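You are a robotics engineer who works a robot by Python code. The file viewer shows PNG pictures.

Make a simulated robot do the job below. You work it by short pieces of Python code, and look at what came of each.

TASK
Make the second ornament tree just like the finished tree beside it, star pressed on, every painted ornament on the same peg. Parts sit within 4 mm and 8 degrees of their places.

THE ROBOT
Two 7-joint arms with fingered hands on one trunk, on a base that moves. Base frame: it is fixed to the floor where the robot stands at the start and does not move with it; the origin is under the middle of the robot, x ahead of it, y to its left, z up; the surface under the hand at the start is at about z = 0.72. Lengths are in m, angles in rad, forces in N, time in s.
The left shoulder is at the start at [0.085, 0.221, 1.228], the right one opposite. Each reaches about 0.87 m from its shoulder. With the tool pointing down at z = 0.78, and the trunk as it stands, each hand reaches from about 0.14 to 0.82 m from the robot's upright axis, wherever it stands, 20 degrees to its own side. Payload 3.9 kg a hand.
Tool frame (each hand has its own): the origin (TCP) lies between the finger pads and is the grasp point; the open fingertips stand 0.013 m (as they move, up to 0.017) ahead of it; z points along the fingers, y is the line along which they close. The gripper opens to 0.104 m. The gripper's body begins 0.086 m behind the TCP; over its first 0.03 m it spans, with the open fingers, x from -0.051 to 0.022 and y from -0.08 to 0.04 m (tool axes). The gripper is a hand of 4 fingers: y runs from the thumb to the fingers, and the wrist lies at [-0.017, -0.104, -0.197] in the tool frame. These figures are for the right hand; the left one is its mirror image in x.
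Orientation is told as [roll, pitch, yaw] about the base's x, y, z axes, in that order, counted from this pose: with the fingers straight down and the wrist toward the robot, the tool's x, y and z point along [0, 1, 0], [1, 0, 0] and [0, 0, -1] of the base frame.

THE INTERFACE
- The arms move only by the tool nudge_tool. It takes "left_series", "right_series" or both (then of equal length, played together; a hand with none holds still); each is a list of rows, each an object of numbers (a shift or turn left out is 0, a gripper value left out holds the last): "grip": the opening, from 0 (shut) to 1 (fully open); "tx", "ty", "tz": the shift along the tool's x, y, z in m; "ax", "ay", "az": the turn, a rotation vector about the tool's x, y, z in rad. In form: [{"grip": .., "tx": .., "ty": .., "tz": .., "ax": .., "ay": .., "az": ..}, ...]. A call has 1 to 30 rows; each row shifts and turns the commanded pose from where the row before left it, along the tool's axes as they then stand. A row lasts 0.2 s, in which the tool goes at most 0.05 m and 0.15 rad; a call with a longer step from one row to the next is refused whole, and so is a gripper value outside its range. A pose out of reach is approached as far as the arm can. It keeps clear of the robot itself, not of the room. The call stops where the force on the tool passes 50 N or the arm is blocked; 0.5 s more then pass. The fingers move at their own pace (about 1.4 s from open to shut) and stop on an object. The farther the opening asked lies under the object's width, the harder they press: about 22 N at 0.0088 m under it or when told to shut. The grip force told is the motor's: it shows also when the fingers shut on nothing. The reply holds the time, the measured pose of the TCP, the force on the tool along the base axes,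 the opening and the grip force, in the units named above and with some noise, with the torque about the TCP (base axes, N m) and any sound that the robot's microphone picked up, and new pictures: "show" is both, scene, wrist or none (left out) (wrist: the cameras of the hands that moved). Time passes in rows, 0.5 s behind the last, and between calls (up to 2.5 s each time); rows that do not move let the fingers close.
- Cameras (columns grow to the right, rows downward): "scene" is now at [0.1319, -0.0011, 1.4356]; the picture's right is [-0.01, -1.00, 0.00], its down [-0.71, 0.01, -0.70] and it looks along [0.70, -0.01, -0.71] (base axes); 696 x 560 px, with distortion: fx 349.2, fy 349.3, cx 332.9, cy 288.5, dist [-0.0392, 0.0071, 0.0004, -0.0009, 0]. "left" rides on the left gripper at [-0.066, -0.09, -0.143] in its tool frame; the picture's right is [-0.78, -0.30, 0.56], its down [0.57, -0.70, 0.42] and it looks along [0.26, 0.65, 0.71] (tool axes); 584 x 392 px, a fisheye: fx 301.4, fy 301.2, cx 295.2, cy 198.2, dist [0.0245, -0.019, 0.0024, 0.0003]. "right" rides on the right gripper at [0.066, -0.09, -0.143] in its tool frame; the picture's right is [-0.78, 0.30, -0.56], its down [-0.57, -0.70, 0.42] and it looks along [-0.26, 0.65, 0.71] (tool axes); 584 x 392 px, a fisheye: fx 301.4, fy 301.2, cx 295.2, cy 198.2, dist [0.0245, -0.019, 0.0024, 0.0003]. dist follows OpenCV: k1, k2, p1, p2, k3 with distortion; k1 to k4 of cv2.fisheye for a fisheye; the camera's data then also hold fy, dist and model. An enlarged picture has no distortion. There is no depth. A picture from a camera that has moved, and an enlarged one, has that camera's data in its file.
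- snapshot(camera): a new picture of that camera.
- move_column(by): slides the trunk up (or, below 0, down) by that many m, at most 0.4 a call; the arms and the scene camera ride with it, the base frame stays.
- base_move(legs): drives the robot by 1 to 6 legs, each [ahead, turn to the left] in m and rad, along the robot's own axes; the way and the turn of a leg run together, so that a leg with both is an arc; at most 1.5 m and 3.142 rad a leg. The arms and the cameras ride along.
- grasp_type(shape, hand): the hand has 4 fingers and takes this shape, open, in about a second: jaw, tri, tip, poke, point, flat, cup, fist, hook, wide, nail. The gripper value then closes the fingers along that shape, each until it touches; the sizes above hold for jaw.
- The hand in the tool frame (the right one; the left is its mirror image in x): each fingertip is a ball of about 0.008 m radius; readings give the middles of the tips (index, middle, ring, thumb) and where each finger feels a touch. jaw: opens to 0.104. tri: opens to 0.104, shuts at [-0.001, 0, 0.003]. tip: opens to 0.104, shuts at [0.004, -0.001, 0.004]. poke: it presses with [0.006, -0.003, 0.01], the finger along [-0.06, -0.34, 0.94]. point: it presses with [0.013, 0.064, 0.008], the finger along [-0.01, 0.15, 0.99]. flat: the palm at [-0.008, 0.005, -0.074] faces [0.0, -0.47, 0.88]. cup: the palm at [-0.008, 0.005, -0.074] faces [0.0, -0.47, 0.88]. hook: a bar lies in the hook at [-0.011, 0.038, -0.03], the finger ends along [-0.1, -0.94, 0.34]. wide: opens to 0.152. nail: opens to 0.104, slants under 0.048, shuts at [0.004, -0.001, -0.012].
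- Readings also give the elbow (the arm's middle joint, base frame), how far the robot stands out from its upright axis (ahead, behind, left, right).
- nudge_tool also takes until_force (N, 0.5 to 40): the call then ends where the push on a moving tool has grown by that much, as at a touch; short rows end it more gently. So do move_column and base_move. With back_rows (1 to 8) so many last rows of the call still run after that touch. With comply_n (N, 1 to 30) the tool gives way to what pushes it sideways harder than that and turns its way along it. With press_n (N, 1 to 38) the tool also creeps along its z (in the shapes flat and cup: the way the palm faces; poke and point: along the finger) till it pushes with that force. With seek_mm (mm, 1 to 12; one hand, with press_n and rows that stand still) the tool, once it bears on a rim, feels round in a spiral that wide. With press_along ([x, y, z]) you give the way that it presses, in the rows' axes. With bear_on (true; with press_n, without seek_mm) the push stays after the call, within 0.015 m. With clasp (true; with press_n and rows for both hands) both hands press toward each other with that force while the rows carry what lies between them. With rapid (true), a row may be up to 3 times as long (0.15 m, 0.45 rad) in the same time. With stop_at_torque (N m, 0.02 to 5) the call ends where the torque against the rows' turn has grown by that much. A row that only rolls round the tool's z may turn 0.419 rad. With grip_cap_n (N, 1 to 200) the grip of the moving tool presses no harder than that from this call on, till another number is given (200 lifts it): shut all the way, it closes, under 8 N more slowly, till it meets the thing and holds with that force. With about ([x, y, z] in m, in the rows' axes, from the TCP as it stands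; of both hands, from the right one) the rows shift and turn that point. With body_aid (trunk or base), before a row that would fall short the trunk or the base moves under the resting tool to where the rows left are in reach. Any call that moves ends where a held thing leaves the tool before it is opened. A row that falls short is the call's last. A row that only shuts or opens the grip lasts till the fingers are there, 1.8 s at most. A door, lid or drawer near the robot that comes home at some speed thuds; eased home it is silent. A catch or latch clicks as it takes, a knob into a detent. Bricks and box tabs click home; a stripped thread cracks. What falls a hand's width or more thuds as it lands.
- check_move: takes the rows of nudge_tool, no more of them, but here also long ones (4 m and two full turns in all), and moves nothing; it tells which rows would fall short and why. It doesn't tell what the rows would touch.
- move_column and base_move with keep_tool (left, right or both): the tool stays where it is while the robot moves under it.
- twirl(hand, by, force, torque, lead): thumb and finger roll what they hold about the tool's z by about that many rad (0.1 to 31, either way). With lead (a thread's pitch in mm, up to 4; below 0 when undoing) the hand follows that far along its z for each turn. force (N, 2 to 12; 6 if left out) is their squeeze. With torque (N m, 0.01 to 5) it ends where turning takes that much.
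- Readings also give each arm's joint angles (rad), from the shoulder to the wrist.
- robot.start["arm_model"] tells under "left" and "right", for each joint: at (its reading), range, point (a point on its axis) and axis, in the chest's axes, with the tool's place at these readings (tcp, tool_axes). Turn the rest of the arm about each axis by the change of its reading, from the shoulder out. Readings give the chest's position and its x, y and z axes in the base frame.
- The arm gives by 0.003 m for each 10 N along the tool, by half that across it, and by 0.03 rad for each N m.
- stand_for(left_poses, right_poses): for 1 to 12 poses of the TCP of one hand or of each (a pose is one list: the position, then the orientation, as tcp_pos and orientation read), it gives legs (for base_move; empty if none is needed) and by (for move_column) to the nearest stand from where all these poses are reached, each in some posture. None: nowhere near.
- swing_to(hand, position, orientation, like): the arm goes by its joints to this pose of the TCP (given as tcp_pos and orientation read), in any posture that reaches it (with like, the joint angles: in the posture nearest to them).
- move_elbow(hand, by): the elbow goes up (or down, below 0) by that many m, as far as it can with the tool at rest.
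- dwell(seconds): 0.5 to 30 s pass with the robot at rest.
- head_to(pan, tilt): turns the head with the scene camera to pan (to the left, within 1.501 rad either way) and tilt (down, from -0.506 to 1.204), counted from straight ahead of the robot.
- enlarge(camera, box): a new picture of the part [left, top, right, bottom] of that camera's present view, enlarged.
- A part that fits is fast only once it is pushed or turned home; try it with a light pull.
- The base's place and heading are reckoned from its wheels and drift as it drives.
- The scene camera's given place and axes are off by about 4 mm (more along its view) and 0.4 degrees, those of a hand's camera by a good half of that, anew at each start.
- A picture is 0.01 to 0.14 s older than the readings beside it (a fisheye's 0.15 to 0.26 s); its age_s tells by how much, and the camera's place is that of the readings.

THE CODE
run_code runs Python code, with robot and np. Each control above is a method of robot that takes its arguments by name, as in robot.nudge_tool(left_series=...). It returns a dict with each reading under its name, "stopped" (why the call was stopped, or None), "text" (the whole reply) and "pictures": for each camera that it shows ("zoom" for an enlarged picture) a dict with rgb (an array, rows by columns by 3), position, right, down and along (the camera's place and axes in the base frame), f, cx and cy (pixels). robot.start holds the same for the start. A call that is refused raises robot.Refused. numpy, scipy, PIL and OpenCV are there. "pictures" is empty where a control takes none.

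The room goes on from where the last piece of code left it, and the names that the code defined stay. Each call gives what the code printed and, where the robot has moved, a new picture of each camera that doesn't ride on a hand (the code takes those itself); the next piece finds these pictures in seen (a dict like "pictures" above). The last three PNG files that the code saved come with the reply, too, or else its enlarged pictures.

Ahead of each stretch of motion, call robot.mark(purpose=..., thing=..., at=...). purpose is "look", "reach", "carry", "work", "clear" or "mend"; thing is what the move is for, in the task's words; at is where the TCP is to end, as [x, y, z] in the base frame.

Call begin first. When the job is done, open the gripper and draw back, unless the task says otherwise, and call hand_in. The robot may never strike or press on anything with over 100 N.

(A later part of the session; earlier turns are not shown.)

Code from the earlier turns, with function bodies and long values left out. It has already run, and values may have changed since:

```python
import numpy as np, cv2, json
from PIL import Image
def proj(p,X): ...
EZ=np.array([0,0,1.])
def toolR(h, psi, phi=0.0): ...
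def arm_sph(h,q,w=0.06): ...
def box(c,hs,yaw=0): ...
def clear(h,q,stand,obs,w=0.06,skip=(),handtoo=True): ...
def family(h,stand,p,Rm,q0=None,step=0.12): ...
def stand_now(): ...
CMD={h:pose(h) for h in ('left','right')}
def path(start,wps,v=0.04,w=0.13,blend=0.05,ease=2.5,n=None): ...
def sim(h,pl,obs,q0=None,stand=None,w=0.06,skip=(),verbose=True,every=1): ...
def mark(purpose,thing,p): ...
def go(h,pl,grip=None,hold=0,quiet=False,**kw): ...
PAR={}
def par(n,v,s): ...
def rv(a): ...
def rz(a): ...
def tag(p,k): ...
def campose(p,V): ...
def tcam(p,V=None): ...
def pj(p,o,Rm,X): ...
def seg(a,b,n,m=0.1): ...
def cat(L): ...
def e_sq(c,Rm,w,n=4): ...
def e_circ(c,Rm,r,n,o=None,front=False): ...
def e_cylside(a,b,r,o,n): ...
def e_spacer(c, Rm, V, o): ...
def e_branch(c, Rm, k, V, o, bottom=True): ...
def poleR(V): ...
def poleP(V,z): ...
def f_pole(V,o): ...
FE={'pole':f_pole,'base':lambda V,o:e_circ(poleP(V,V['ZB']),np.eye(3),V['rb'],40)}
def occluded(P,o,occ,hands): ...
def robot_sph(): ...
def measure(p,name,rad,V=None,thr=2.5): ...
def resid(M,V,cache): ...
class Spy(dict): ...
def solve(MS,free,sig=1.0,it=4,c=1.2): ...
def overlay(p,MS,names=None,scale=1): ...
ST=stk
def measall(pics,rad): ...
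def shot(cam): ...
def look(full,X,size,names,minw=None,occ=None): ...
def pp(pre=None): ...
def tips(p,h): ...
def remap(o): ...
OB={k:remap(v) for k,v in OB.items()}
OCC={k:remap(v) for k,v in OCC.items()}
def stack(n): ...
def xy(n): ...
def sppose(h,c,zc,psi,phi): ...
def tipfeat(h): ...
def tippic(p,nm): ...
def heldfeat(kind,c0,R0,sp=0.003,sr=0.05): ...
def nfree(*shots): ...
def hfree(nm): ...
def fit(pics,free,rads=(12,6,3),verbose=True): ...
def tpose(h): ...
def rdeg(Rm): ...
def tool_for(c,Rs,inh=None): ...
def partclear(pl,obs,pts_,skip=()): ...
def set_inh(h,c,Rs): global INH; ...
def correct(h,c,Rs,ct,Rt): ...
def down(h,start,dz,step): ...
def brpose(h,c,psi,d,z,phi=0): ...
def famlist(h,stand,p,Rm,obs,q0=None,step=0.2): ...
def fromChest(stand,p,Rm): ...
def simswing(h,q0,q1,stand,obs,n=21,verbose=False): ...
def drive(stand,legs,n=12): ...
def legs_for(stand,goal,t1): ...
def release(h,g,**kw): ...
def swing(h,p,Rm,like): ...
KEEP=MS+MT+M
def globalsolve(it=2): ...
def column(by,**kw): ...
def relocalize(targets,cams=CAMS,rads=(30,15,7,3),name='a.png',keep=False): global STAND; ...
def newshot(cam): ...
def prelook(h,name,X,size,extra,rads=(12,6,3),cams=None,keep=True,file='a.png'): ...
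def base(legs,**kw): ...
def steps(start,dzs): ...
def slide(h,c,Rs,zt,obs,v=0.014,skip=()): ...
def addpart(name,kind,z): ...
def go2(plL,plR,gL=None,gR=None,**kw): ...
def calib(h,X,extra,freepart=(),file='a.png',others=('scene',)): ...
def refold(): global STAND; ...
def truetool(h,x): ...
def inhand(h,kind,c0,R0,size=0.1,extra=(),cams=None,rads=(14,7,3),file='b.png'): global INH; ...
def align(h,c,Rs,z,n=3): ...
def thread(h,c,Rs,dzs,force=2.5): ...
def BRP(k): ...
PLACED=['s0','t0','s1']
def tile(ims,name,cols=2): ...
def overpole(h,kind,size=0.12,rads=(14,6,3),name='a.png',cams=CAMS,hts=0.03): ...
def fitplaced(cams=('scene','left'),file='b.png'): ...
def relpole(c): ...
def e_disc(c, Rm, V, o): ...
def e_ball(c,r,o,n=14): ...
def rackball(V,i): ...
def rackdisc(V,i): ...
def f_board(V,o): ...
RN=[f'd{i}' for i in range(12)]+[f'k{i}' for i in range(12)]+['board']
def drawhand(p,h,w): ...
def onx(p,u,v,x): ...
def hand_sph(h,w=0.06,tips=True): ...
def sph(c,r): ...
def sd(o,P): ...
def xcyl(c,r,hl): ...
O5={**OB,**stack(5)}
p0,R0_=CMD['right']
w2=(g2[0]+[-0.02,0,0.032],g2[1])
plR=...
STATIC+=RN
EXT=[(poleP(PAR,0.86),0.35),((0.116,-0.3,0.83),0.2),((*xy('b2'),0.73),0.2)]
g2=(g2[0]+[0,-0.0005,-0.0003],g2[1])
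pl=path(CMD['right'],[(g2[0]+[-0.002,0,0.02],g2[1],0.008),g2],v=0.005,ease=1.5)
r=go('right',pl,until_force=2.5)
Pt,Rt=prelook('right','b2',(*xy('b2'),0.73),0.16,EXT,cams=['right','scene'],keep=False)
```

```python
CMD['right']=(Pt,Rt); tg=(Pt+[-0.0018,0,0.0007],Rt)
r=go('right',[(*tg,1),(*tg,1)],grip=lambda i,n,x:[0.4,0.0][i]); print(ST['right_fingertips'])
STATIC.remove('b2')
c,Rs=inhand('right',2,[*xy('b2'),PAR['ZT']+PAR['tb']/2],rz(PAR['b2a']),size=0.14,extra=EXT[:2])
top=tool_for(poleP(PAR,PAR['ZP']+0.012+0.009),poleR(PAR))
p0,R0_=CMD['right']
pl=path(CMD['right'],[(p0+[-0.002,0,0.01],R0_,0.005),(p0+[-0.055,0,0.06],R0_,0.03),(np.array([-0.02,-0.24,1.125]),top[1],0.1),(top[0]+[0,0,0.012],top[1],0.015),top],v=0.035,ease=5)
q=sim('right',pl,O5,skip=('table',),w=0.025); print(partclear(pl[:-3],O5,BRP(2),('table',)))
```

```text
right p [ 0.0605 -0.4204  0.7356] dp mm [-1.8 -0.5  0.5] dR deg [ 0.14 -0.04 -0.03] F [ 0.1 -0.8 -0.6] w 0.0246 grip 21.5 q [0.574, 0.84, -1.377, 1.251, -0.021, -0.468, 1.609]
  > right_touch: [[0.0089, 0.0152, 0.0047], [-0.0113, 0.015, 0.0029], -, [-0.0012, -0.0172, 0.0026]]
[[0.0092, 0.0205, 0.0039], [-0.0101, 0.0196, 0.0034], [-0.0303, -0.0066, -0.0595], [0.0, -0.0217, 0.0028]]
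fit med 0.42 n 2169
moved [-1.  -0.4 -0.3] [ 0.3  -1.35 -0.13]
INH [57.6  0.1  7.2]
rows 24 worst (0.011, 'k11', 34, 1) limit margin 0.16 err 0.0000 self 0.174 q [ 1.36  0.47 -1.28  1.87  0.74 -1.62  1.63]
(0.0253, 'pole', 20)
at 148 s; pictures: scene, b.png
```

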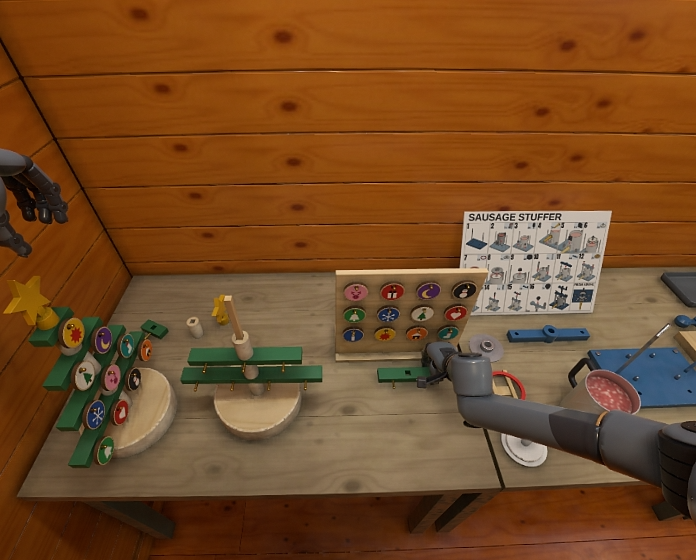

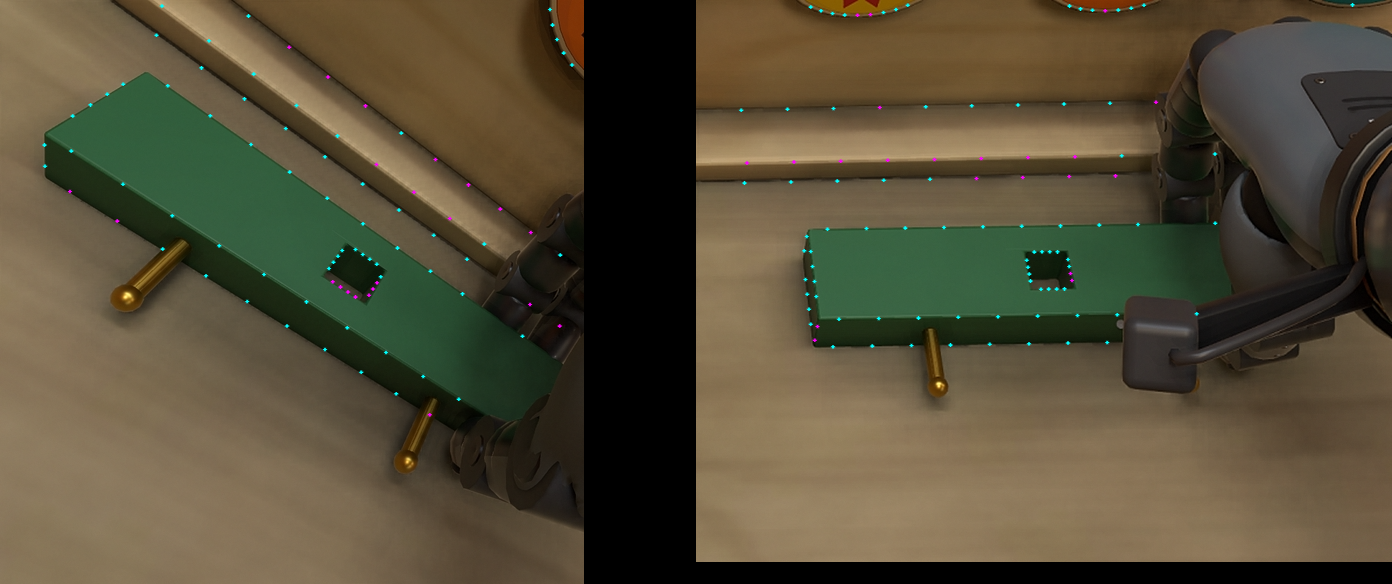

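```python
mark('carry','two-peg branch',tool_for(poleP(PAR,0.983),poleR(PAR))[0])
r=go('right',pl)
RNS=list(RN); STATIC[:]=[s_ for s_ in STATIC if s_ not in RN]
c,Rs,pics,M=overpole('right',2,rads=(26,14,7,3))
```

```text
right p [ 0.0059 -0.0518  1.1123] dp mm [-0.9  2.6  0.1] dR deg [-0.18 -0.12  0.01] F [-0.1  0.5 -1.6] w 0.0246 grip 21.5 q [1.354, 0.461, -1.278, 1.871, 0.735, -1.634, 1.627]
  > right_touch: [[0.0089, 0.0153, 0.0039], [-0.0112, 0.0157, 0.0022], -, [0.0004, -0.0168, 0.0027]]
fit med 0.27 n 3533
part rel pole top mm [ 0.45  1.13 19.71] rot deg [-2.79 -0.28 -0.91] sig [0.2, 0.2, 0.2, 2.5, 3.7, 1.6] pole moved [-0.1, 0.1]
at 153 s; pictures: scene, a.png
```

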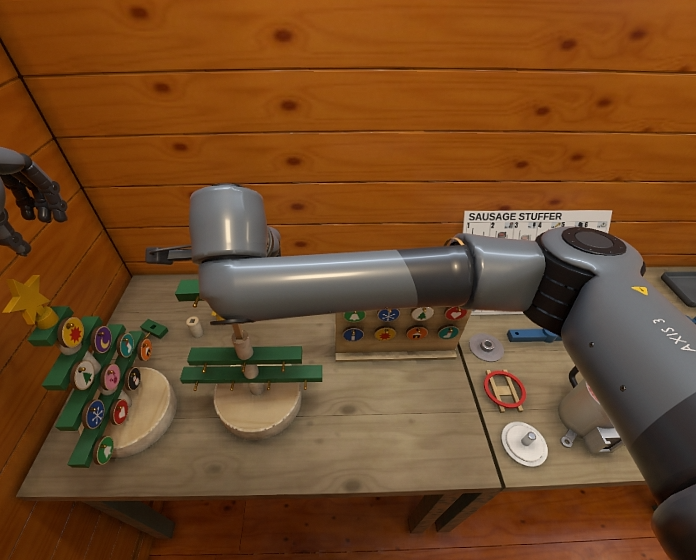

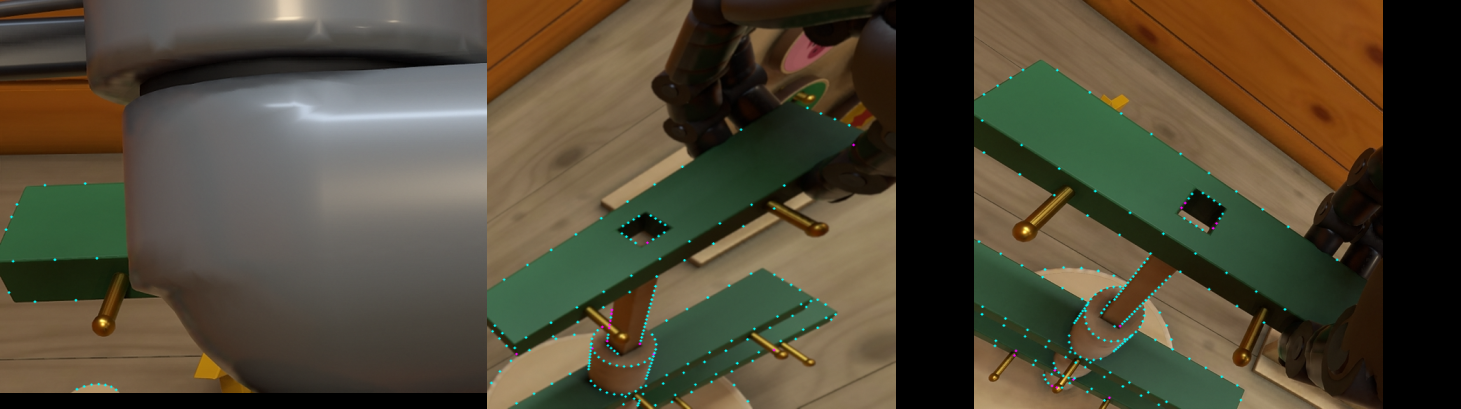

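```python
r=align('right',c,Rs,PAR['ZP']+0.009+0.004)
c,Rs,pics,M=overpole('right',2,rads=(10,5,3),name=None)
if np.abs(relpole(c)[:2]).max()<0.0012 and np.abs(rdeg(Rs@poleR(PAR).T)).max()<1.2:
    r=thread('right',c,Rs,[0.0007,0.0013,0.0015,0.0015,0.002,0.003,0.004,0.004,0.004,0.003])
    c,Rs,pics,M=overpole('right',2,rads=(10,5,3),name='b.png')
    if not r['stopped'] and c[2]<PAR['ZP']-0.007:
        ztop=PAR['s2z']+PAR['hs']
        r=slide('right',c,Rs,ztop+PAR['tb']/2+0.003,O5,skip=('b0','b1'))
        c,Rs,pics,M=overpole('right',2,rads=(10,5,3)); print('gap',c[2]-ztop-PAR['tb']/2)
```

```text
right p [ 0.0064 -0.0543  1.1026] dp mm [-0.9  1.6 -0. ] dR deg [-0.45 -0.   -0.09] F [-0.4 -0.2 -1.5] w 0.0246 grip 21.9 q [1.314, 0.489, -1.278, 1.894, 0.709, -1.58, 1.632]
  > right_touch: [[0.0089, 0.0159, 0.0048], [-0.0108, 0.0152, 0.0023], -, [-0.0006, -0.0169, 0.0038]]
fit med 0.29 n 3565
part rel pole top mm [ 0.02 -0.78 11.51] rot deg [-0.11  0.13 -0.04] sig [0.2, 0.2, 0.2, 2.3, 3.5, 1.5] pole moved [0.1, 0.2]
right p [ 0.0079 -0.0537  1.0768] dp mm [ 0.6  1.4 -0.8] dR deg [-0.45 -0.   -0.09] F [-0.5 -0.2 -0.3] w 0.0245 grip 21.9 q [1.279, 0.475, -1.316, 1.873, 0.66, -1.548, 1.646]
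  > right_touch: [[0.0093, 0.0149, 0.0037], [-0.0112, 0.0154, 0.0029], -, [0.0004, -0.0166, 0.0026]]
fit med 0.30 n 3479
part rel pole top mm [  0.25   0.27 -12.72] rot deg [0.23 0.14 0.05] sig [0.2, 0.2, 0.2, 2.4, 3.5, 1.5] pole moved [0.1, -0.0]
rows 12 worst (0.037, 'pole', 25, 9) limit margin 0.47 err 0.0000 self 0.167 q [ 1.18  0.44 -1.45  1.78  0.51 -1.42  1.7 ]
right p [ 0.0065 -0.0538  0.9925] dp mm [-0.5  1.5 -0.7] dR deg [-0.16 -0.27 -0.09] F [ 0.2 -0.4 -1.2] w 0.024 grip 22.1 q [1.187, 0.435, -1.459, 1.78, 0.511, -1.421, 1.712]
  > right_touch: [[0.0088, 0.0163, 0.0042], [-0.0112, 0.015, 0.0026], -, [0.0001, -0.0161, 0.0028]]
fit med 0.30 n 2882
part rel pole top mm [  0.15  -0.15 -98.  ] rot deg [ 0.23  0.17 -0.02] sig [0.2, 0.1, 0.2, 2.8, 3.7, 1.6] pole moved [-0.0, -0.1]
gap 0.002360702223537653
at 160 s; pictures: scene, b.png, a.png
```

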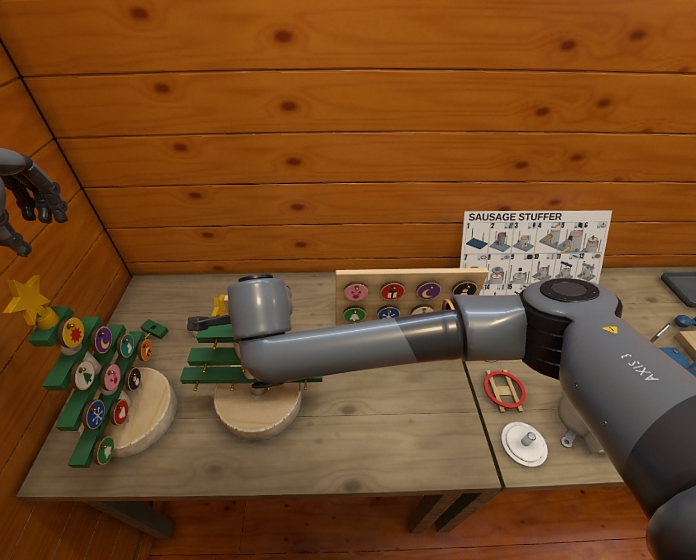

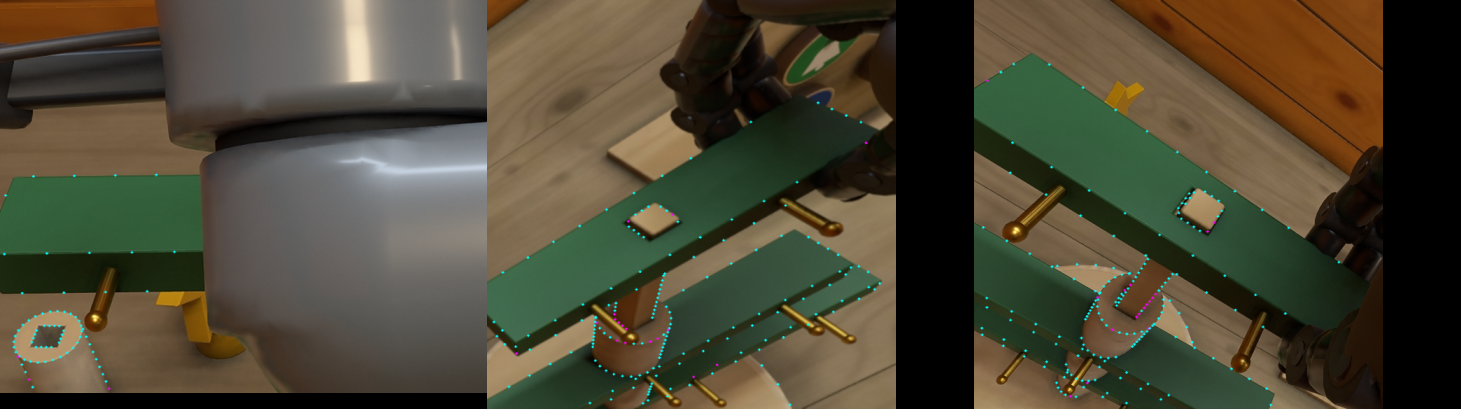

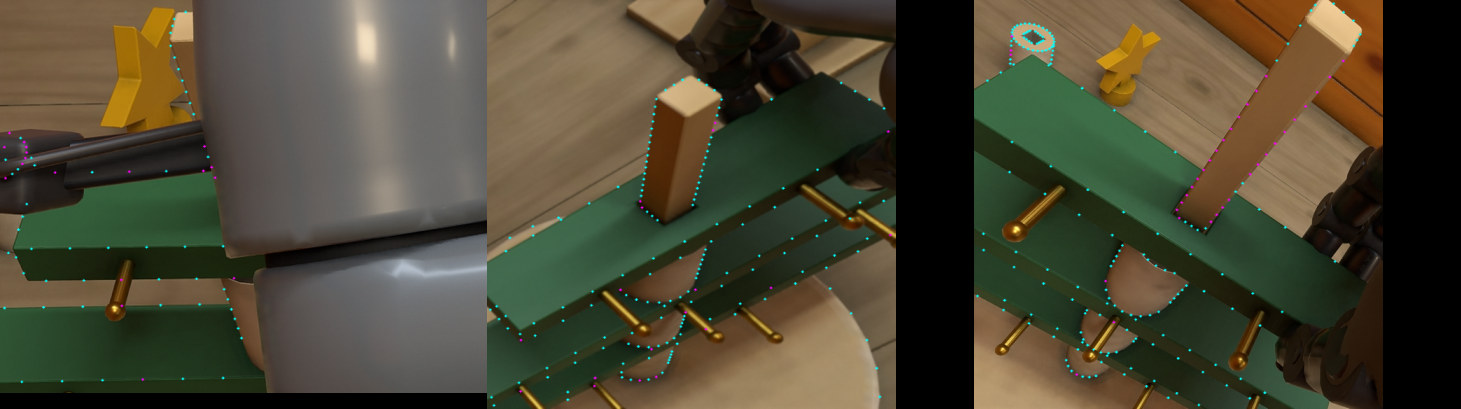

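```python
r=go('right',steps(CMD['right'],[0.0012,0.001,0.001,0.0006]),until_force=1.5)
par('Ro',0.0415,0.002); par('Ri',0.019,0.002); par('ts',0.0105,0.002); par('zc',0.0585,0.003); par('rc',0.0145,0.002); par('hc',0.02,0.003)
def e_star(c,Rm,V,o):   # c = socket bottom centre; star's plane = local y-z
    ol=(o-c)@Rm; s_=1 if ol[0]>0 else -1; L=[]
    K=[np.array([(V['Ro'] if k%2==0 else V['Ri'])*np.sin(k*np.pi/5),V['zc']+(V['Ro'] if k%2==0 else V['Ri'])*np.cos(k*np.pi/5)]) for k in range(10)]
    for k in range(10):
        a,b=K[k],K[(k+1)%10]; nrm=np.array([-(b-a)[1],(b-a)[0]]); nrm/=np.linalg.norm(nrm); d=ol[1:]-a; facing=(d@nrm)/np.linalg.norm(ol-[0,*a])
        for sx,vis in ((s_,True),(-s_,facing>0.08 and k not in(4,5))):
            P,T_=seg(c+Rm@np.array([sx*V['ts']/2,*a]),c+Rm@np.array([sx*V['ts']/2,*b]),4,0.2)
            v=np.full(4,vis)
            if sx!=s_: v[2:] &= (k%2==1); v[:2] &= (k%2==0)
            L.append((P,T_,v))
    top=c+Rm[:,2]*V['hc']
    return cat(L+[e_cylside(c,top,V['rc'],o,5),e_circ(c,Rm,V['rc'],24,o,True),e_circ(top,Rm,V['rc'],24,o,True)])
par('stx',0.2553,0.01); par('sty',0.139,0.01); par('sta',np.radians(80.7),0.2)
FE['star']=lambda V,o:e_star(np.array([V['stx'],V['sty'],V['ZT']]),rz(V['sta']),V,o)
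par('msx',PAR['mx'],0.003); par('msy',PAR['my'],0.003); par('msz',1.0665,0.003); par('msa',np.pi/2,0.05)
FE['mstar']=lambda V,o:e_star(np.array([V['msx'],V['msy'],V['msz']]),rz(V['msa']),V,o)
cand={id(M_['p']):M_['p'] for M_ in KEEP if M_['name'][:3]!='tip'}.values(); sp_=[]
for p in cand:
    o,Rc=campose(p,PAR); H,W=p['rgb'].shape[:2]; nm_=[]
    for n,X in (('star',[0.2553,0.139,0.77]),('mstar',[PAR['mx'],PAR['my'],1.11])):
        if (X-o)@Rc[:,2]<0.05: continue
        uv=pj(p,o,Rc,np.array([X]))[0]
        if 30<uv[0]<W-30 and 30<uv[1]<H-30: nm_.append(n)
    if nm_: q_=dict(p); q_['names']=nm_; q_['occ']={'pole':OCC['pole']}; sp_.append(q_)
M,sg=fit(sp_,['stx','sty','sta','msx','msy','msz','msa','Ro','Ri','ts','zc','rc','hc'],(8,5,3,3)); pp(['st','ms','Ro','Ri','ts','zc','rc','hc']); print(len(sp_))
sp_.sort(key=lambda p:-p['f']/np.linalg.norm(p['p0']-[0.25,0.14,0.77]))
tile([overlay(p,M) for p in sp_[:4]],'a.png')
```

```text
right p [ 0.0086 -0.0555  0.9891] dp mm [ 1.6 -0.1 -0.3] dR deg [-0.16 -0.32 -0.09] F [ 0.1 -0.8  0. ] w 0.024 grip 21.9 q [1.182, 0.433, -1.464, 1.775, 0.504, -1.414, 1.714]
  > right_touch: [[0.0089, 0.0157, 0.0039], [-0.0105, 0.0147, 0.003], -, [0.0003, -0.0155, 0.0026]]
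fit med 0.33 n 2069
mscene0=3.5 mscene1=0.1 mscene2=3.2 mscene3=-1.9 mscene4=1.4 mscene5=4.3 Ro=39.9 Ri=18.4 ts=11.5 zc=58.1 rc=15.6 hc=21.0 stx=255.6 sty=139.7 sta=82.73d msx=-27.8 msy=297.6 msz=1068.5 msa=88.56d
32
at 161 s; pictures: scene, a.png
```

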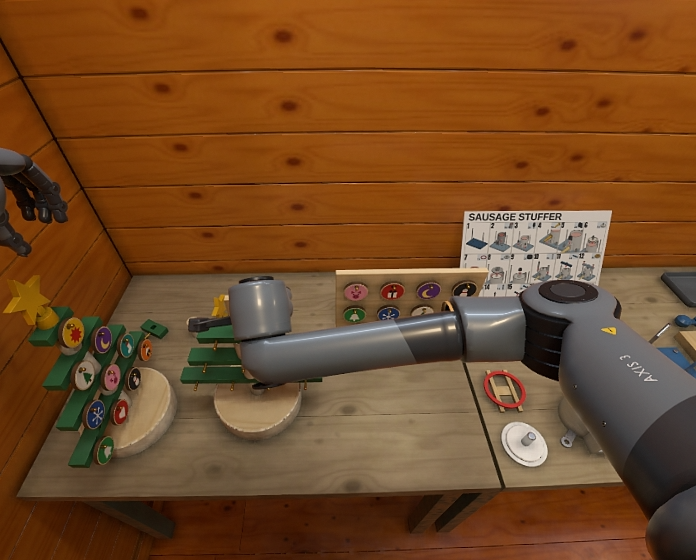

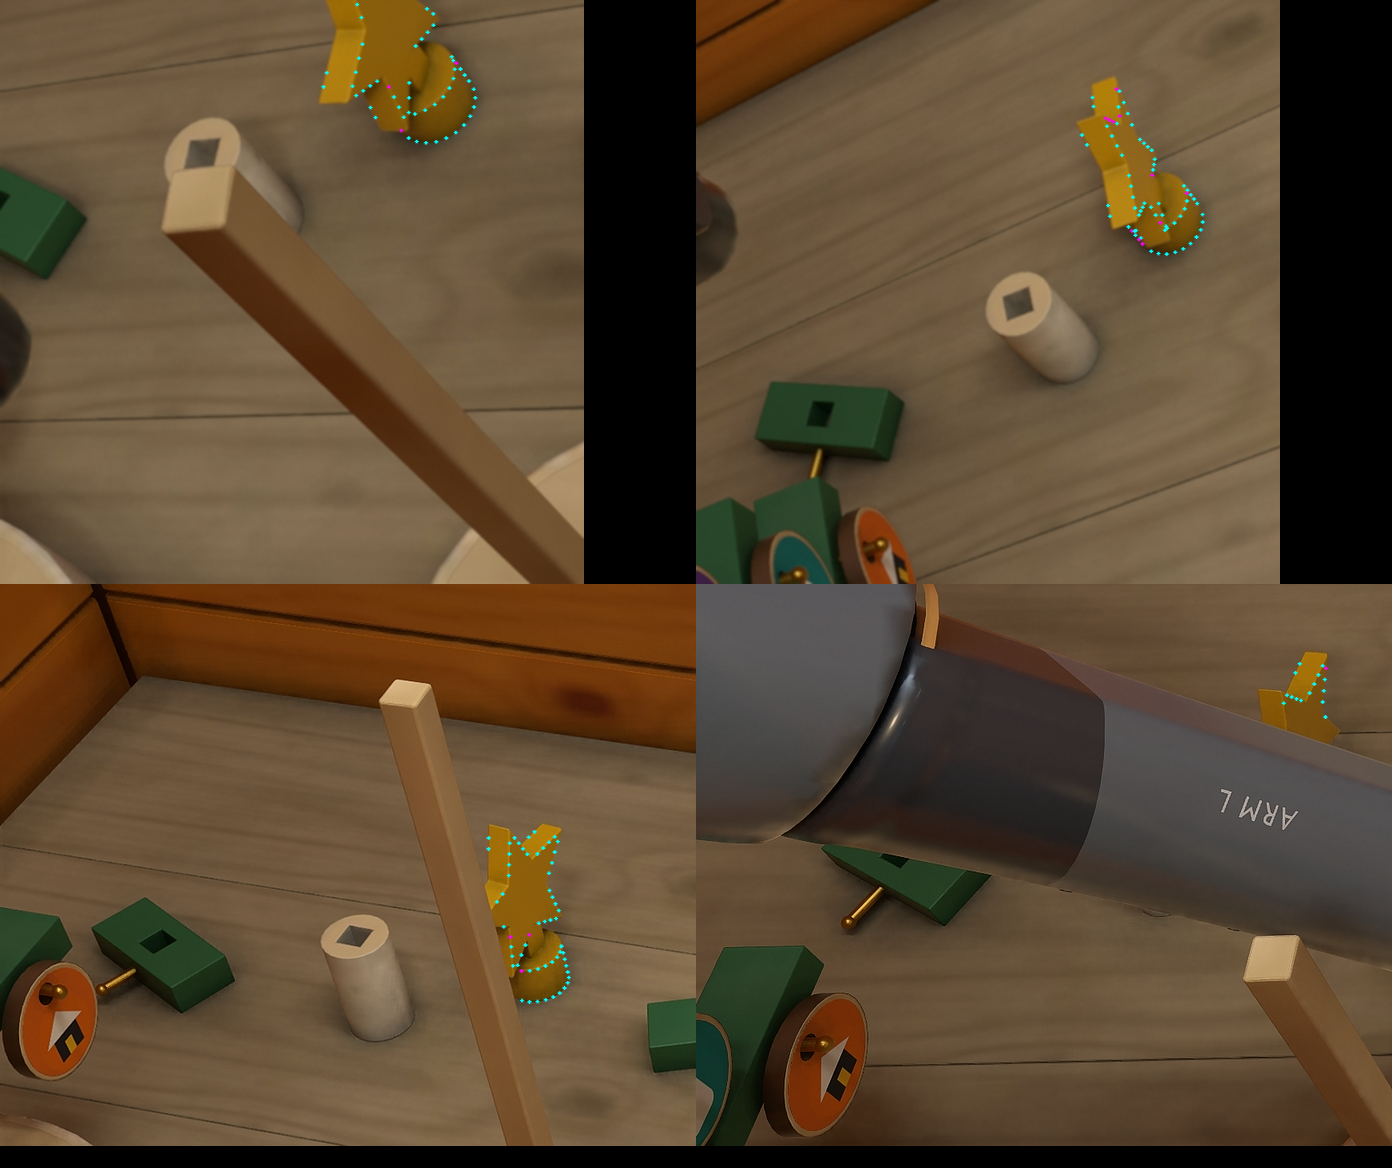

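```python
WS=stand_now(); CS=[-0.325,WS[1]-0.001,WS[2],WS[3]]; DX=CS[0]-WS[0]; print(WS,DX)
O6={**OB,**stack(6)}; O7={**OB,**stack(7)}; O8={**OB,**stack(8)}
def shift(po_,dx): return (po_[0]+[dx,0,0],po_[1])
q0=np.array(ST['left_joint angles']); cur=shift(CMD['left'],DX)
for psi in (70,50):
    print('== sF',psi)
    g=sppose('left',xy('sF'),PAR['ZT']+0.041,psi,0); pre=(g[0]+[0,0,0.045],g[1])
    pl=path(cur,[(g[0]+[0,0,0.25],g[1],0.15),pre,g]); q=sim('left',pl,O6,q0,CS,skip=('table',),w=0.05); qg_=q
    for pp_ in (psi+2.3,psi+2.3-90):
        tp_=sppose('left',xy('p'),PAR['ZP']+0.06,pp_,0)
        pl=path(g,[(g[0]+[0,0,0.3],g[1],0.12),shift(tp_,DX)]); q=sim('left',pl,O6,qg_,CS,skip=('table',),w=0.03)
        q=sim('left',path(tp_,[(tp_[0]-[0,0,0.11],tp_[1])]),O6,q,WS,skip=('table','pole'),w=0.03)
print('b1'); gb=(np.array([*xy('b1'),PAR['ZT']+0.016]),toolR('left',np.degrees(PAR['b1a'])+90,0)); famlist('left',CS,*gb,O7,qg_,0.4)
print('star'); gs=(np.array([*xy('st'),PAR['ZT']+0.06]),toolR('left',np.degrees(PAR['sta']),0)); famlist('left',CS,*gs,O8,qg_,0.4)
```

```text
[np.float64(-0.5288335928453237), np.float64(-0.1596335117152127), np.float64(-0.006816170362733307), np.float64(1.3022)] 0.2038335928453237
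== sF 70
rows 18 worst (0.032, 'mstar', 7, 17) limit margin 0.17 err 0.0000 self 0.204 q [ 1.17  0.9  -2.17  1.51  0.8  -1.01  2.68]
rows 15 worst (0.036, 'mstar', 7, 0) limit margin 0.30 err 0.0000 self 0.184 q [ 1.92  1.04 -1.81  2.08  1.54 -1.71  2.59]
rows 6 worst (0.049, 'b2', 36, 5) limit margin 0.29 err 0.0000 self 0.184 q [ 1.75  0.92 -1.92  2.03  1.36 -1.57  2.72]
rows 20 worst (0.036, 'mstar', 7, 0) limit margin 0.14 err 0.0000 self 0.205 q [ 1.94  1.54 -2.    2.35  1.13 -0.77  1.1 ]
rows 6 worst (0.05, 'b2', 30, 5) limit margin 0.17 err 0.0000 self 0.211 q [ 1.66  1.41 -2.06  2.26  0.66 -0.65  1.4 ]
== sF 50
rows 16 worst (0.012, 'mstar', 10, 13) limit margin 0.17 err 0.0000 self 0.210 q [ 1.13  0.99 -2.2   1.55  0.48 -0.87  2.57]
rows 15 worst (0.012, 'mstar', 10, 1) limit margin 0.23 err 0.0000 self 0.189 q [ 1.95  1.15 -1.87  2.21  1.35 -1.55  2.33]
rows 6 worst (0.049, 'b2', 36, 5) limit margin 0.30 err 0.0000 self 0.189 q [ 1.77  1.02 -2.    2.16  1.13 -1.44  2.49]
rows 20 worst (0.012, 'mstar', 10, 1) limit margin 0.16 err 0.0000 self 0.210 q [ 2.    1.55 -2.04  2.27  1.5  -0.6   0.5 ]
rows 6 worst (0.049, 'b2', 30, 5) limit margin 0.24 err 0.0000 self 0.210 q [ 1.72  1.43 -2.1   2.21  0.95 -0.4   0.85]
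b1
[ 1.16  0.87 -2.49  1.19  0.77 -0.56  2.68] (-0.01, 'mo1', 20) self 0.202 elb [-0.01  0.23  1.24] m 0.08
[ 1.02  0.96 -2.2   1.19  0.7  -0.66  2.51] (-0.013, 'mstar', 10) self 0.207 elb [-0.04  0.25  1.22] m 0.37
[ 0.86  1.   -1.9   1.18  0.62 -0.75  2.35] (-0.023, 'mstar', 10) self 0.209 elb [-0.06  0.26  1.2 ] m 0.65
[ 0.69  1.   -1.59  1.16  0.53 -0.83  2.21] (-0.036, 'mo3', 12) self 0.207 elb [-0.09  0.27  1.18] m 0.80
[ 0.53  0.96 -1.29  1.13  0.42 -0.89  2.06] (-0.044, 'mo3', 10) self 0.201 elb [-0.11  0.27  1.15] m 0.94
[ 0.39  0.87 -0.99  1.1   0.3  -0.94  1.9 ] (-0.045, 'mo3', 10) self 0.189 elb [-0.13  0.26  1.12] m 1.07
[ 0.29  0.74 -0.71  1.06  0.15 -0.97  1.74] (-0.024, 'mo3', 10) self 0.170 elb [-0.15  0.24  1.09] m 1.03
[ 0.23  0.59 -0.44  1.02 -0.02 -0.98  1.57] (-0.0, 'mo2', 10) self 0.144 elb [-0.16  0.21  1.07] m 0.99
[ 0.22  0.42 -0.18  0.98 -0.2  -0.96  1.41] (0.028, 'mo2', 10) self 0.113 elb [-0.16  0.17  1.05] m 0.83
[ 0.25  0.27  0.09  0.95 -0.39 -0.92  1.26] (0.026, 'b1', 14) self 0.081 elb [-0.15  0.14  1.04] m 0.67
[ 0.31  0.13  0.36  0.91 -0.59 -0.86  1.12] (0.008, 'b2', 10) self 0.054 elb [-0.13  0.1   1.04] m 0.53
[ 0.4   0.01  0.64  0.89 -0.78 -0.78  1.  ] (-0.019, 'b2', 10) self 0.037 elb [-0.12  0.07  1.04] m 0.41
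[ 0.51 -0.07  0.93  0.87 -0.97 -0.69  0.9 ] (-0.038, 'b2', 10) self 0.035 elb [-0.09  0.05  1.06] m 0.33
[ 0.63 -0.12  1.23  0.86 -1.16 -0.6   0.82] (-0.032, 'b2', 10) self 0.047 elb [-0.07  0.03  1.07] m 0.28
[ 0.76 -0.14  1.53  0.85 -1.37 -0.5   0.77] (-0.015, 's3', 9) self 0.065 elb [-0.05  0.02  1.09] m 0.26
[ 0.89 -0.13  1.81  0.84 -1.59 -0.4   0.75] (-0.012, 'pole', 9) self 0.083 elb [-0.03  0.02  1.11] m 0.28
[ 0.99 -0.09  2.07  0.85 -1.84 -0.3   0.79] (-0.009, 'pole', 5) self 0.099 elb [-0.01  0.02  1.13] m 0.31
[ 1.07 -0.05  2.29  0.87 -2.13 -0.22  0.88] (-0.005, 'pole', 5) self 0.111 elb [-0.    0.03  1.14] m 0.27
[ 1.12 -0.01  2.46  0.9  -2.43 -0.14  1.04] (0.004, 'pole', 5) self 0.119 elb [0.01 0.03 1.16] m 0.11
star
[ 1.45  0.49 -2.5   1.31  1.45 -0.92  2.76] (0.078, 'b3', 14) self 0.175 elb [0.05 0.11 1.27] m 0.07
[ 1.32  0.61 -2.26  1.31  1.25 -1.07  2.72] (0.075, 'b3', 14) self 0.184 elb [0.04 0.15 1.25] m 0.28
[ 1.17  0.69 -2.    1.3   1.07 -1.21  2.65] (0.06, 'mstar', 7) self 0.189 elb [0.02 0.17 1.22] m 0.35
[ 1.    0.72 -1.73  1.28  0.89 -1.33  2.56] (0.043, 'mstar', 7) self 0.188 elb [-0.01  0.19  1.19] m 0.44
[ 0.83  0.7  -1.46  1.25  0.7  -1.43  2.46] (0.027, 'mstar', 4) self 0.180 elb [-0.03  0.2   1.16] m 0.55
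[ 0.68  0.64 -1.2   1.2   0.5  -1.5   2.33] (0.032, 'b2', 13) self 0.165 elb [-0.05  0.19  1.12] m 0.51
[ 0.56  0.53 -0.95  1.15  0.28 -1.54  2.2 ] (0.008, 'b2', 13) self 0.143 elb [-0.08  0.17  1.09] m 0.47
[ 0.47  0.4  -0.72  1.1   0.05 -1.55  2.07] (-0.014, 'b2', 12) self 0.115 elb [-0.09  0.14  1.07] m 0.46
[ 0.41  0.25 -0.48  1.04 -0.19 -1.52  1.94] (-0.036, 'b2', 10) self 0.085 elb [-0.1   0.11  1.05] m 0.48
[ 0.39  0.1  -0.24  0.99 -0.44 -1.47  1.82] (-0.043, 'b2', 10) self 0.054 elb [-0.11  0.07  1.05] m 0.50
[ 0.41 -0.05  0.01  0.95 -0.68 -1.39  1.72] (-0.043, 'b2', 10) self 0.027 elb [-0.11  0.04  1.05] m 0.36
[ 0.45 -0.18  0.27  0.92 -0.92 -1.3   1.65] (-0.043, 's3', 10) self 0.011 elb [-0.11  0.01  1.05] m 0.22
[ 0.52 -0.29  0.54  0.9  -1.15 -1.21  1.6 ] (-0.029, 's3', 10) self 0.011 elb [-0.1  -0.02  1.07] m 0.11
at 161 s; pictures: none, as the robot has not moved
```

```python
fs=shot('scene'); q_=tcam(fs); im=fs['rgb'].copy(); s_=stand_now()
S=arm_sph('right',np.array(ST['right_joint angles']),0.03); S[:,:3]=S[:,:3]@rz(s_[2]).T+[s_[0],s_[1],s_[3]]
for c_ in S[3:28]:
    v=c_[:3]-q_['position']; v/=np.linalg.norm(v); e1=np.cross(v,EZ); e1/=np.linalg.norm(e1); e2=np.cross(v,e1)
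    ring=np.array([c_[:3]+c_[3]*(np.cos(a)*e1+np.sin(a)*e2) for a in np.linspace(0,6.283,40)]); uv=proj(q_,ring)
    if np.abs(uv).max()<1500: cv2.polylines(im,[uv.astype(np.int32)],True,(0,255,0),1)
Image.fromarray(im).save('a.png')
for ex in (-0.30,-0.325):
  for z in (1.34,1.38,1.42):
    st_=[ex,CS[1],CS[2],z]; line=[]
    for nm_,po_,ob in [('sF70',sppose('left',xy('sF'),PAR['ZT']+0.041,70,0),O6),('sF85',sppose('left',xy('sF'),PAR['ZT']+0.041,85,0),O6)]+[(f'b1,{ph}',(gb[0],toolR('left',63,ph)),O7) for ph in (0,-8,-14)]+[('star',gs,O8)]:
        F=family('left',st_,*po_,np.array([1.2,0.7,-2.2,1.0,0.8,-0.8,2.5]),0.2); F=[q for q in F if -2.35<q[2]<-1.5 and q[5]<0]
        if not F: line.append(nm_+' -'); continue
        cl=[clear('left',q,st_,ob,0.085,skip=('table',))[0] for q in F]; line.append(f'{nm_} {min(cl)*1000:.0f}..{max(cl)*1000:.0f} e{F[0][3]:.2f}')
    print(ex,z,' | '.join(line))
```

```text
-0.3 1.34 sF70 -9..46 e1.46 | sF85 3..54 e1.38 | b1,0 -32..-8 e1.11 | b1,-8 -18..24 e1.05 | b1,-14 -5..33 e0.97 | star 37..84 e1.28
-0.3 1.38 sF70 17..45 e1.27 | sF85 32..54 e1.19 | b1,0 -11..-2 e0.85 | b1,-8 6..30 e0.76 | b1,-14 37..57 e0.57 | star 53..75 e1.07
-0.3 1.42 sF70 35..45 e1.04 | sF85 40..54 e0.94 | b1,0 - | b1,-8 - | b1,-14 - | star 34..62 e0.76
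-0.325 1.34 sF70 4..45 e1.36 | sF85 17..54 e1.27 | b1,0 -25..-3 e0.99 | b1,-8 -7..29 e0.90 | b1,-14 11..44 e0.77 | star 52..72 e1.14
-0.325 1.38 sF70 32..45 e1.17 | sF85 39..54 e1.06 | b1,0 0..5 e0.67 | b1,-8 - | b1,-14 - | star 36..63 e0.90
-0.325 1.42 sF70 26..40 e0.92 | sF85 31..47 e0.74 | b1,0 - | b1,-8 - | b1,-14 - | star -
at 161 s; pictures: a.png
```

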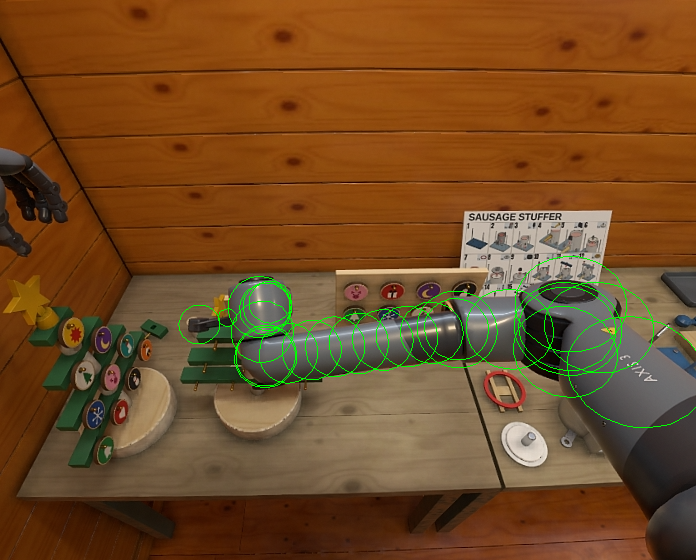

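```python
for ex,ey,hd in ((-0.30,-0.161,0),(-0.28,-0.161,0),(-0.32,-0.175,-0.15)):
  for z in (1.36,1.39,1.42):
    st_=[ex,ey,hd,z]; line=[]
    for ph in (0,-8,-12):
      for fl_,q0_ in ((-1,[1.2,0.7,-2.2,1.0,0.8,-0.8,2.5]),(1,[1.2,0.7,-2.2,1.0,-2.3,0.8,-0.6])):
        F=family('left',st_,gb[0],toolR('left',63,ph),np.array(q0_),0.2); F=[q for q in F if -2.4<q[2]<-1.8 and q[5]*fl_>0]
        if not F: line.append(f'{ph}/{fl_} -'); continue
        cl=[clear('left',q,st_,O7,0.085,skip=('table',)) for q in F]; line.append(f'{ph}/{fl_} {min(cl)[0]*1000:.0f}..{max(cl)[0]*1000:.0f} {min(cl)[1]}:{min(cl)[2]} e{F[0][3]:.2f}')
    print(ex,hd,z,' | '.join(line))
```

```text
-0.3 0 1.36 0/-1 -10..-4 mstar:10 e0.98 | 0/1 15..31 mstar:10 e0.63 | -8/-1 10..27 mo3:10 e0.91 | -8/1 32..46 mstar:10 e0.49 | -12/-1 18..41 mo3:10 e0.85 | -12/1 43..54 mstar:10 e0.38
-0.3 0 1.39 0/-1 -6..-0 mo1:20 e0.76 | 0/1 29..31 mstar:10 e0.33 | -8/-1 26..33 mo3:10 e0.62 | -8/1 - | -12/-1 54..54 mb0:24 e0.36 | -12/1 -
-0.3 0 1.42 0/-1 - | 0/1 - | -8/-1 - | -8/1 - | -12/-1 - | -12/1 -
-0.28 0 1.36 0/-1 -20..-9 mstar:10 e1.07 | 0/1 16..31 mstar:9 e0.75 | -8/-1 2..24 mstar:10 e1.02 | -8/1 28..46 mstar:9 e0.63 | -12/-1 10..36 mstar:7 e0.98 | -12/1 35..50 mstar:7 e0.56
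-0.28 0 1.39 0/-1 -9..-2 mo1:20 e0.88 | 0/1 27..31 mstar:10 e0.51 | -8/-1 21..27 mo3:10 e0.80 | -8/1 46..46 mb0:24 e0.35 | -12/-1 30..44 mo3:10 e0.72 | -12/1 54..54 mb0:24 e0.18
-0.28 0 1.42 0/-1 -5..4 mo1:20 e0.57 | 0/1 - | -8/-1 - | -8/1 - | -12/-1 - | -12/1 -
-0.32 -0.15 1.36 0/-1 -10..-4 mo1:20 e0.96 | 0/1 31..31 mb0:24 e0.60 | -8/-1 26..29 mo3:10 e0.91 | -8/1 46..46 mb0:24 e0.47 | -12/-1 34..44 mo3:10 e0.85 | -12/1 54..54 mb0:24 e0.38
-0.32 -0.15 1.39 0/-1 -8..-1 mo1:20 e0.73 | 0/1 31..31 mb0:24 e0.29 | -8/-1 33..35 mo1:18 e0.61 | -8/1 - | -12/-1 54..54 mb0:24 e0.36 | -12/1 -
-0.32 -0.15 1.42 0/-1 - | 0/1 - | -8/-1 - | -8/1 - | -12/-1 - | -12/1 -
at 161 s; pictures: none, as the robot has not moved
```

```python
a=robot.enlarge(camera='left',box=[330,200,584,392])['pictures']['zoom']; b=robot.enlarge(camera='right',box=[0,200,260,392])['pictures']['zoom']
tile([a['rgb'],b['rgb']],'a.png')
```

```text
at 161 s; pictures: a.png
```

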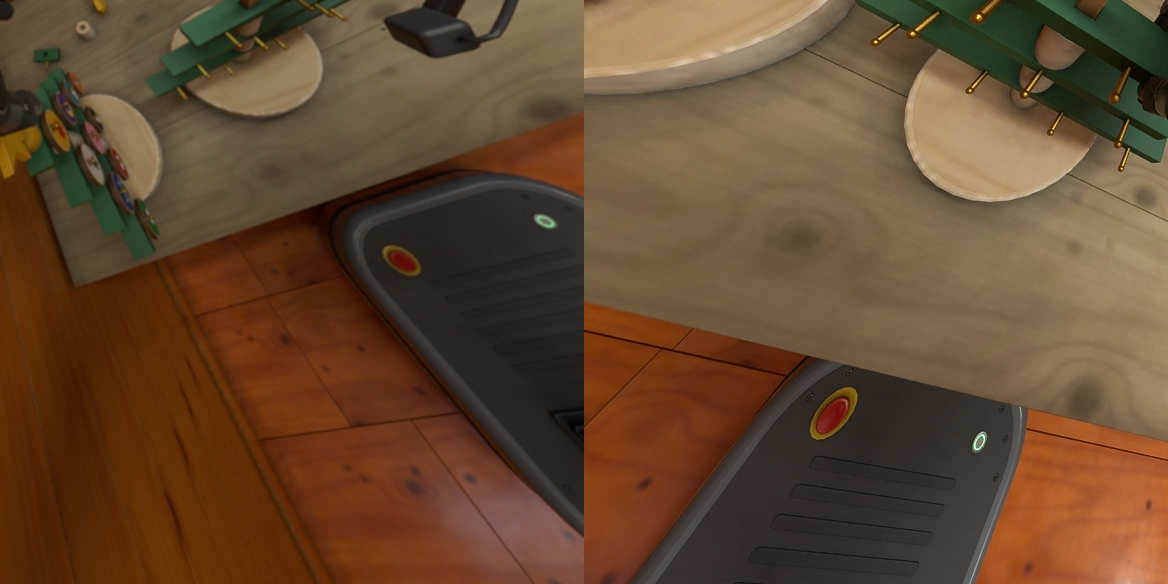

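```python
CS=[-0.30,WS[1]-0.0015,WS[2],1.38]; DX0=CS[0]-WS[0]
q0=np.array(ST['left_joint angles']); cur=(CMD['left'][0]+[DX0,0,0.078],CMD['left'][1])
gF=sppose('left',xy('sF'),PAR['ZT']+0.041,85,0); gb=(np.array([*xy('b1'),PAR['ZT']+0.0158]),toolR('left',np.degrees(PAR['b1a'])+90,-10.5))
for back in (0.18,0.22):
    PS=[CS[0]-back,*CS[1:]]; print('back',back)
    q=sim('left',path(cur,[(gF[0]+[0,0,0.28],gF[1],0.15),gF]),O6,q0,CS,skip=('table',),w=0.05)
    tF=sppose('left',xy('p'),PAR['ZP']+0.066,87.3,0)
    q=sim('left',path(gF,[(gF[0]+[0,0,0.33],gF[1],0.1),shift(tF,back)]),O6,q,CS,skip=('table',),w=0.03)
    bF=(tF[0]-[0,0,0.118],tF[1]); q=sim('left',path(tF,[bF]),O6,q,PS,skip=('table','pole'),w=0.03)
    rb=(np.array([gb[0][0]-back,gb[0][1]-0.1,1.23]),gb[1])
    q=sim('left',path(bF,[(bF[0]+[0,0,0.12],bF[1]),rb]),O7,q,PS,skip=('table','pole','s3'),w=0.05); print(' b1')
    q=sim('left',path(shift(rb,back),[(gb[0]+[0,-0.02,0.25],gb[1],0.15),gb]),O7,q,CS,skip=('table',),w=0.088)
    tb_=(np.array([*xy('p'),PAR['ZP']+0.035]),toolR('left',89.6,-10.5))
    q=sim('left',path(gb,[(gb[0]+[0,0,0.08],gb[1]),(gb[0]+[0,-0.1,0.36],gb[1],0.1),shift(tb_,back)]),O7,q,CS,skip=('table',),w=0.07)
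    bb=(tb_[0]-[0,0,0.055],tb_[1]); q=sim('left',path(tb_,[bb]),O7,q,PS,skip=('table','pole'),w=0.07); print(' star')
    rs_=(np.array([gs[0][0]-back,gs[0][1],1.14]),gs[1])
    q=sim('left',path(bb,[(bb[0]+[0,0,0.07],bb[1]),rs_]),O8,q,PS,skip=('table','pole'),w=0.085)
    q=sim('left',path(shift(rs_,back),[gs]),O8,q,CS,skip=('table',),w=0.04)
    ts_=(np.array([*xy('p'),PAR['ZP']+0.085]),toolR('left',-0.4,0))
    q=sim('left',path(gs,[(gs[0]+[0,0,0.25],gs[1],0.1),shift(ts_,back)]),O8,q,CS,skip=('table',),w=0.02)
    q=sim('left',path(ts_,[(ts_[0]-[0,0,0.045],ts_[1])]),O8,q,PS,skip=('table','pole'),w=0.02)
```

```text
back 0.18
rows 20 worst (0.052, 'mb0', 35, 17) limit margin 0.13 err 0.0000 self 0.183 q [ 1.    0.67 -2.15  1.19  0.99 -1.    2.79]
rows 16 worst (0.054, 'mb0', 35, 1) limit margin 0.04 err 0.0000 self 0.186 q [ 1.79  0.98 -1.81  2.14  1.59 -1.73  2.96]
rows 6 worst (0.046, 'b2', 30, 5) limit margin 0.02 err 0.0133 self 0.188 q [ 1.37  0.87 -1.71  2.01  1.25 -1.76  2.98]
rows 12 worst (0.054, 'b2', 30, 0) limit margin 0.02 err 0.0040 self 0.201 q [ 1.49  1.6  -1.53  2.13  1.19 -1.71  1.87]
 b1
rows 16 worst (0.0, 'mstar', 10, 12) limit margin 0.31 err 0.0000 self 0.167 q [ 0.72  0.63 -1.88  0.65  0.85 -0.74  2.06]
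rows 18 worst (-0.002, 'mstar', 10, 2) limit margin 0.02 err 0.0000 self 0.174 q [ 1.41  0.91 -1.49  1.96  1.52 -1.99  2.85]
rows 3 worst (0.035, 's3', 30, 2) limit margin 0.04 err 0.0000 self 0.199 q [ 1.34  0.85 -1.56  1.9   1.42 -1.91  2.85]
 star
rows 8 worst (0.016, 'b3', 30, 0) limit margin 0.03 err 0.0000 self 0.200 q [ 1.38  1.26 -1.55  2.    1.18 -1.75  2.5 ]
rows 12 worst (0.064, 'b3', 14, 11) limit margin 0.27 err 0.0000 self 0.167 q [ 0.9   0.56 -1.83  1.04  0.88 -1.18  2.61]
rows 19 worst (0.067, 'b3', 14, 0) limit margin 0.02 err 0.0155 self 0.171 q [ 1.45  1.55 -1.68  2.49  0.75 -1.08  1.57]
rows 3 worst (0.062, 'b3', 30, 2) limit margin 0.02 err 0.0104 self 0.188 q [ 1.36  1.48 -1.74  2.47  0.58 -1.05  1.65]
back 0.22
rows 20 worst (0.052, 'mb0', 35, 17) limit margin 0.13 err 0.0000 self 0.183 q [ 1.    0.67 -2.15  1.19  0.99 -1.    2.79]
rows 16 worst (0.054, 'mb0', 35, 1) limit margin 0.14 err 0.0000 self 0.185 q [ 1.78  0.92 -1.81  1.99  1.57 -1.72  2.87]
rows 6 worst (0.047, 'b2', 36, 5) limit margin 0.06 err 0.0000 self 0.186 q [ 1.59  0.77 -1.93  1.86  1.4  -1.57  2.95]
rows 12 worst (0.054, 'b2', 36, 0) limit margin 0.06 err 0.0000 self 0.187 q [ 1.88  1.59 -1.97  2.13  1.24 -1.6   1.91]
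 b1
rows 16 worst (0.026, 'mstar', 10, 12) limit margin 0.37 err 0.0000 self 0.169 q [ 0.82  0.62 -2.17  0.69  1.03 -0.67  2.15]
rows 18 worst (0.025, 'mstar', 10, 2) limit margin 0.25 err 0.0000 self 0.176 q [ 1.7   0.82 -1.81  1.79  1.67 -1.76  2.74]
rows 3 worst (0.035, 's3', 30, 2) limit margin 0.24 err 0.0000 self 0.185 q [ 1.61  0.75 -1.85  1.73  1.61 -1.68  2.76]
 star
rows 8 worst (0.015, 'b3', 30, 0) limit margin 0.24 err 0.0000 self 0.185 q [ 1.72  1.23 -1.94  2.01  1.32 -1.57  2.56]
rows 12 worst (0.072, 'b3', 14, 11) limit margin 0.25 err 0.0000 self 0.170 q [ 1.05  0.52 -2.1   1.06  1.08 -1.08  2.7 ]
rows 19 worst (0.075, 'b3', 14, 0) limit margin 0.14 err 0.0000 self 0.173 q [ 1.86  1.43 -2.09  2.38  0.8  -0.91  1.64]
rows 3 worst (0.062, 'b3', 30, 2) limit margin 0.15 err 0.0000 self 0.208 q [ 1.75  1.37 -2.12  2.33  0.64 -0.88  1.74]
at 161 s; pictures: none, as the robot has not moved
```

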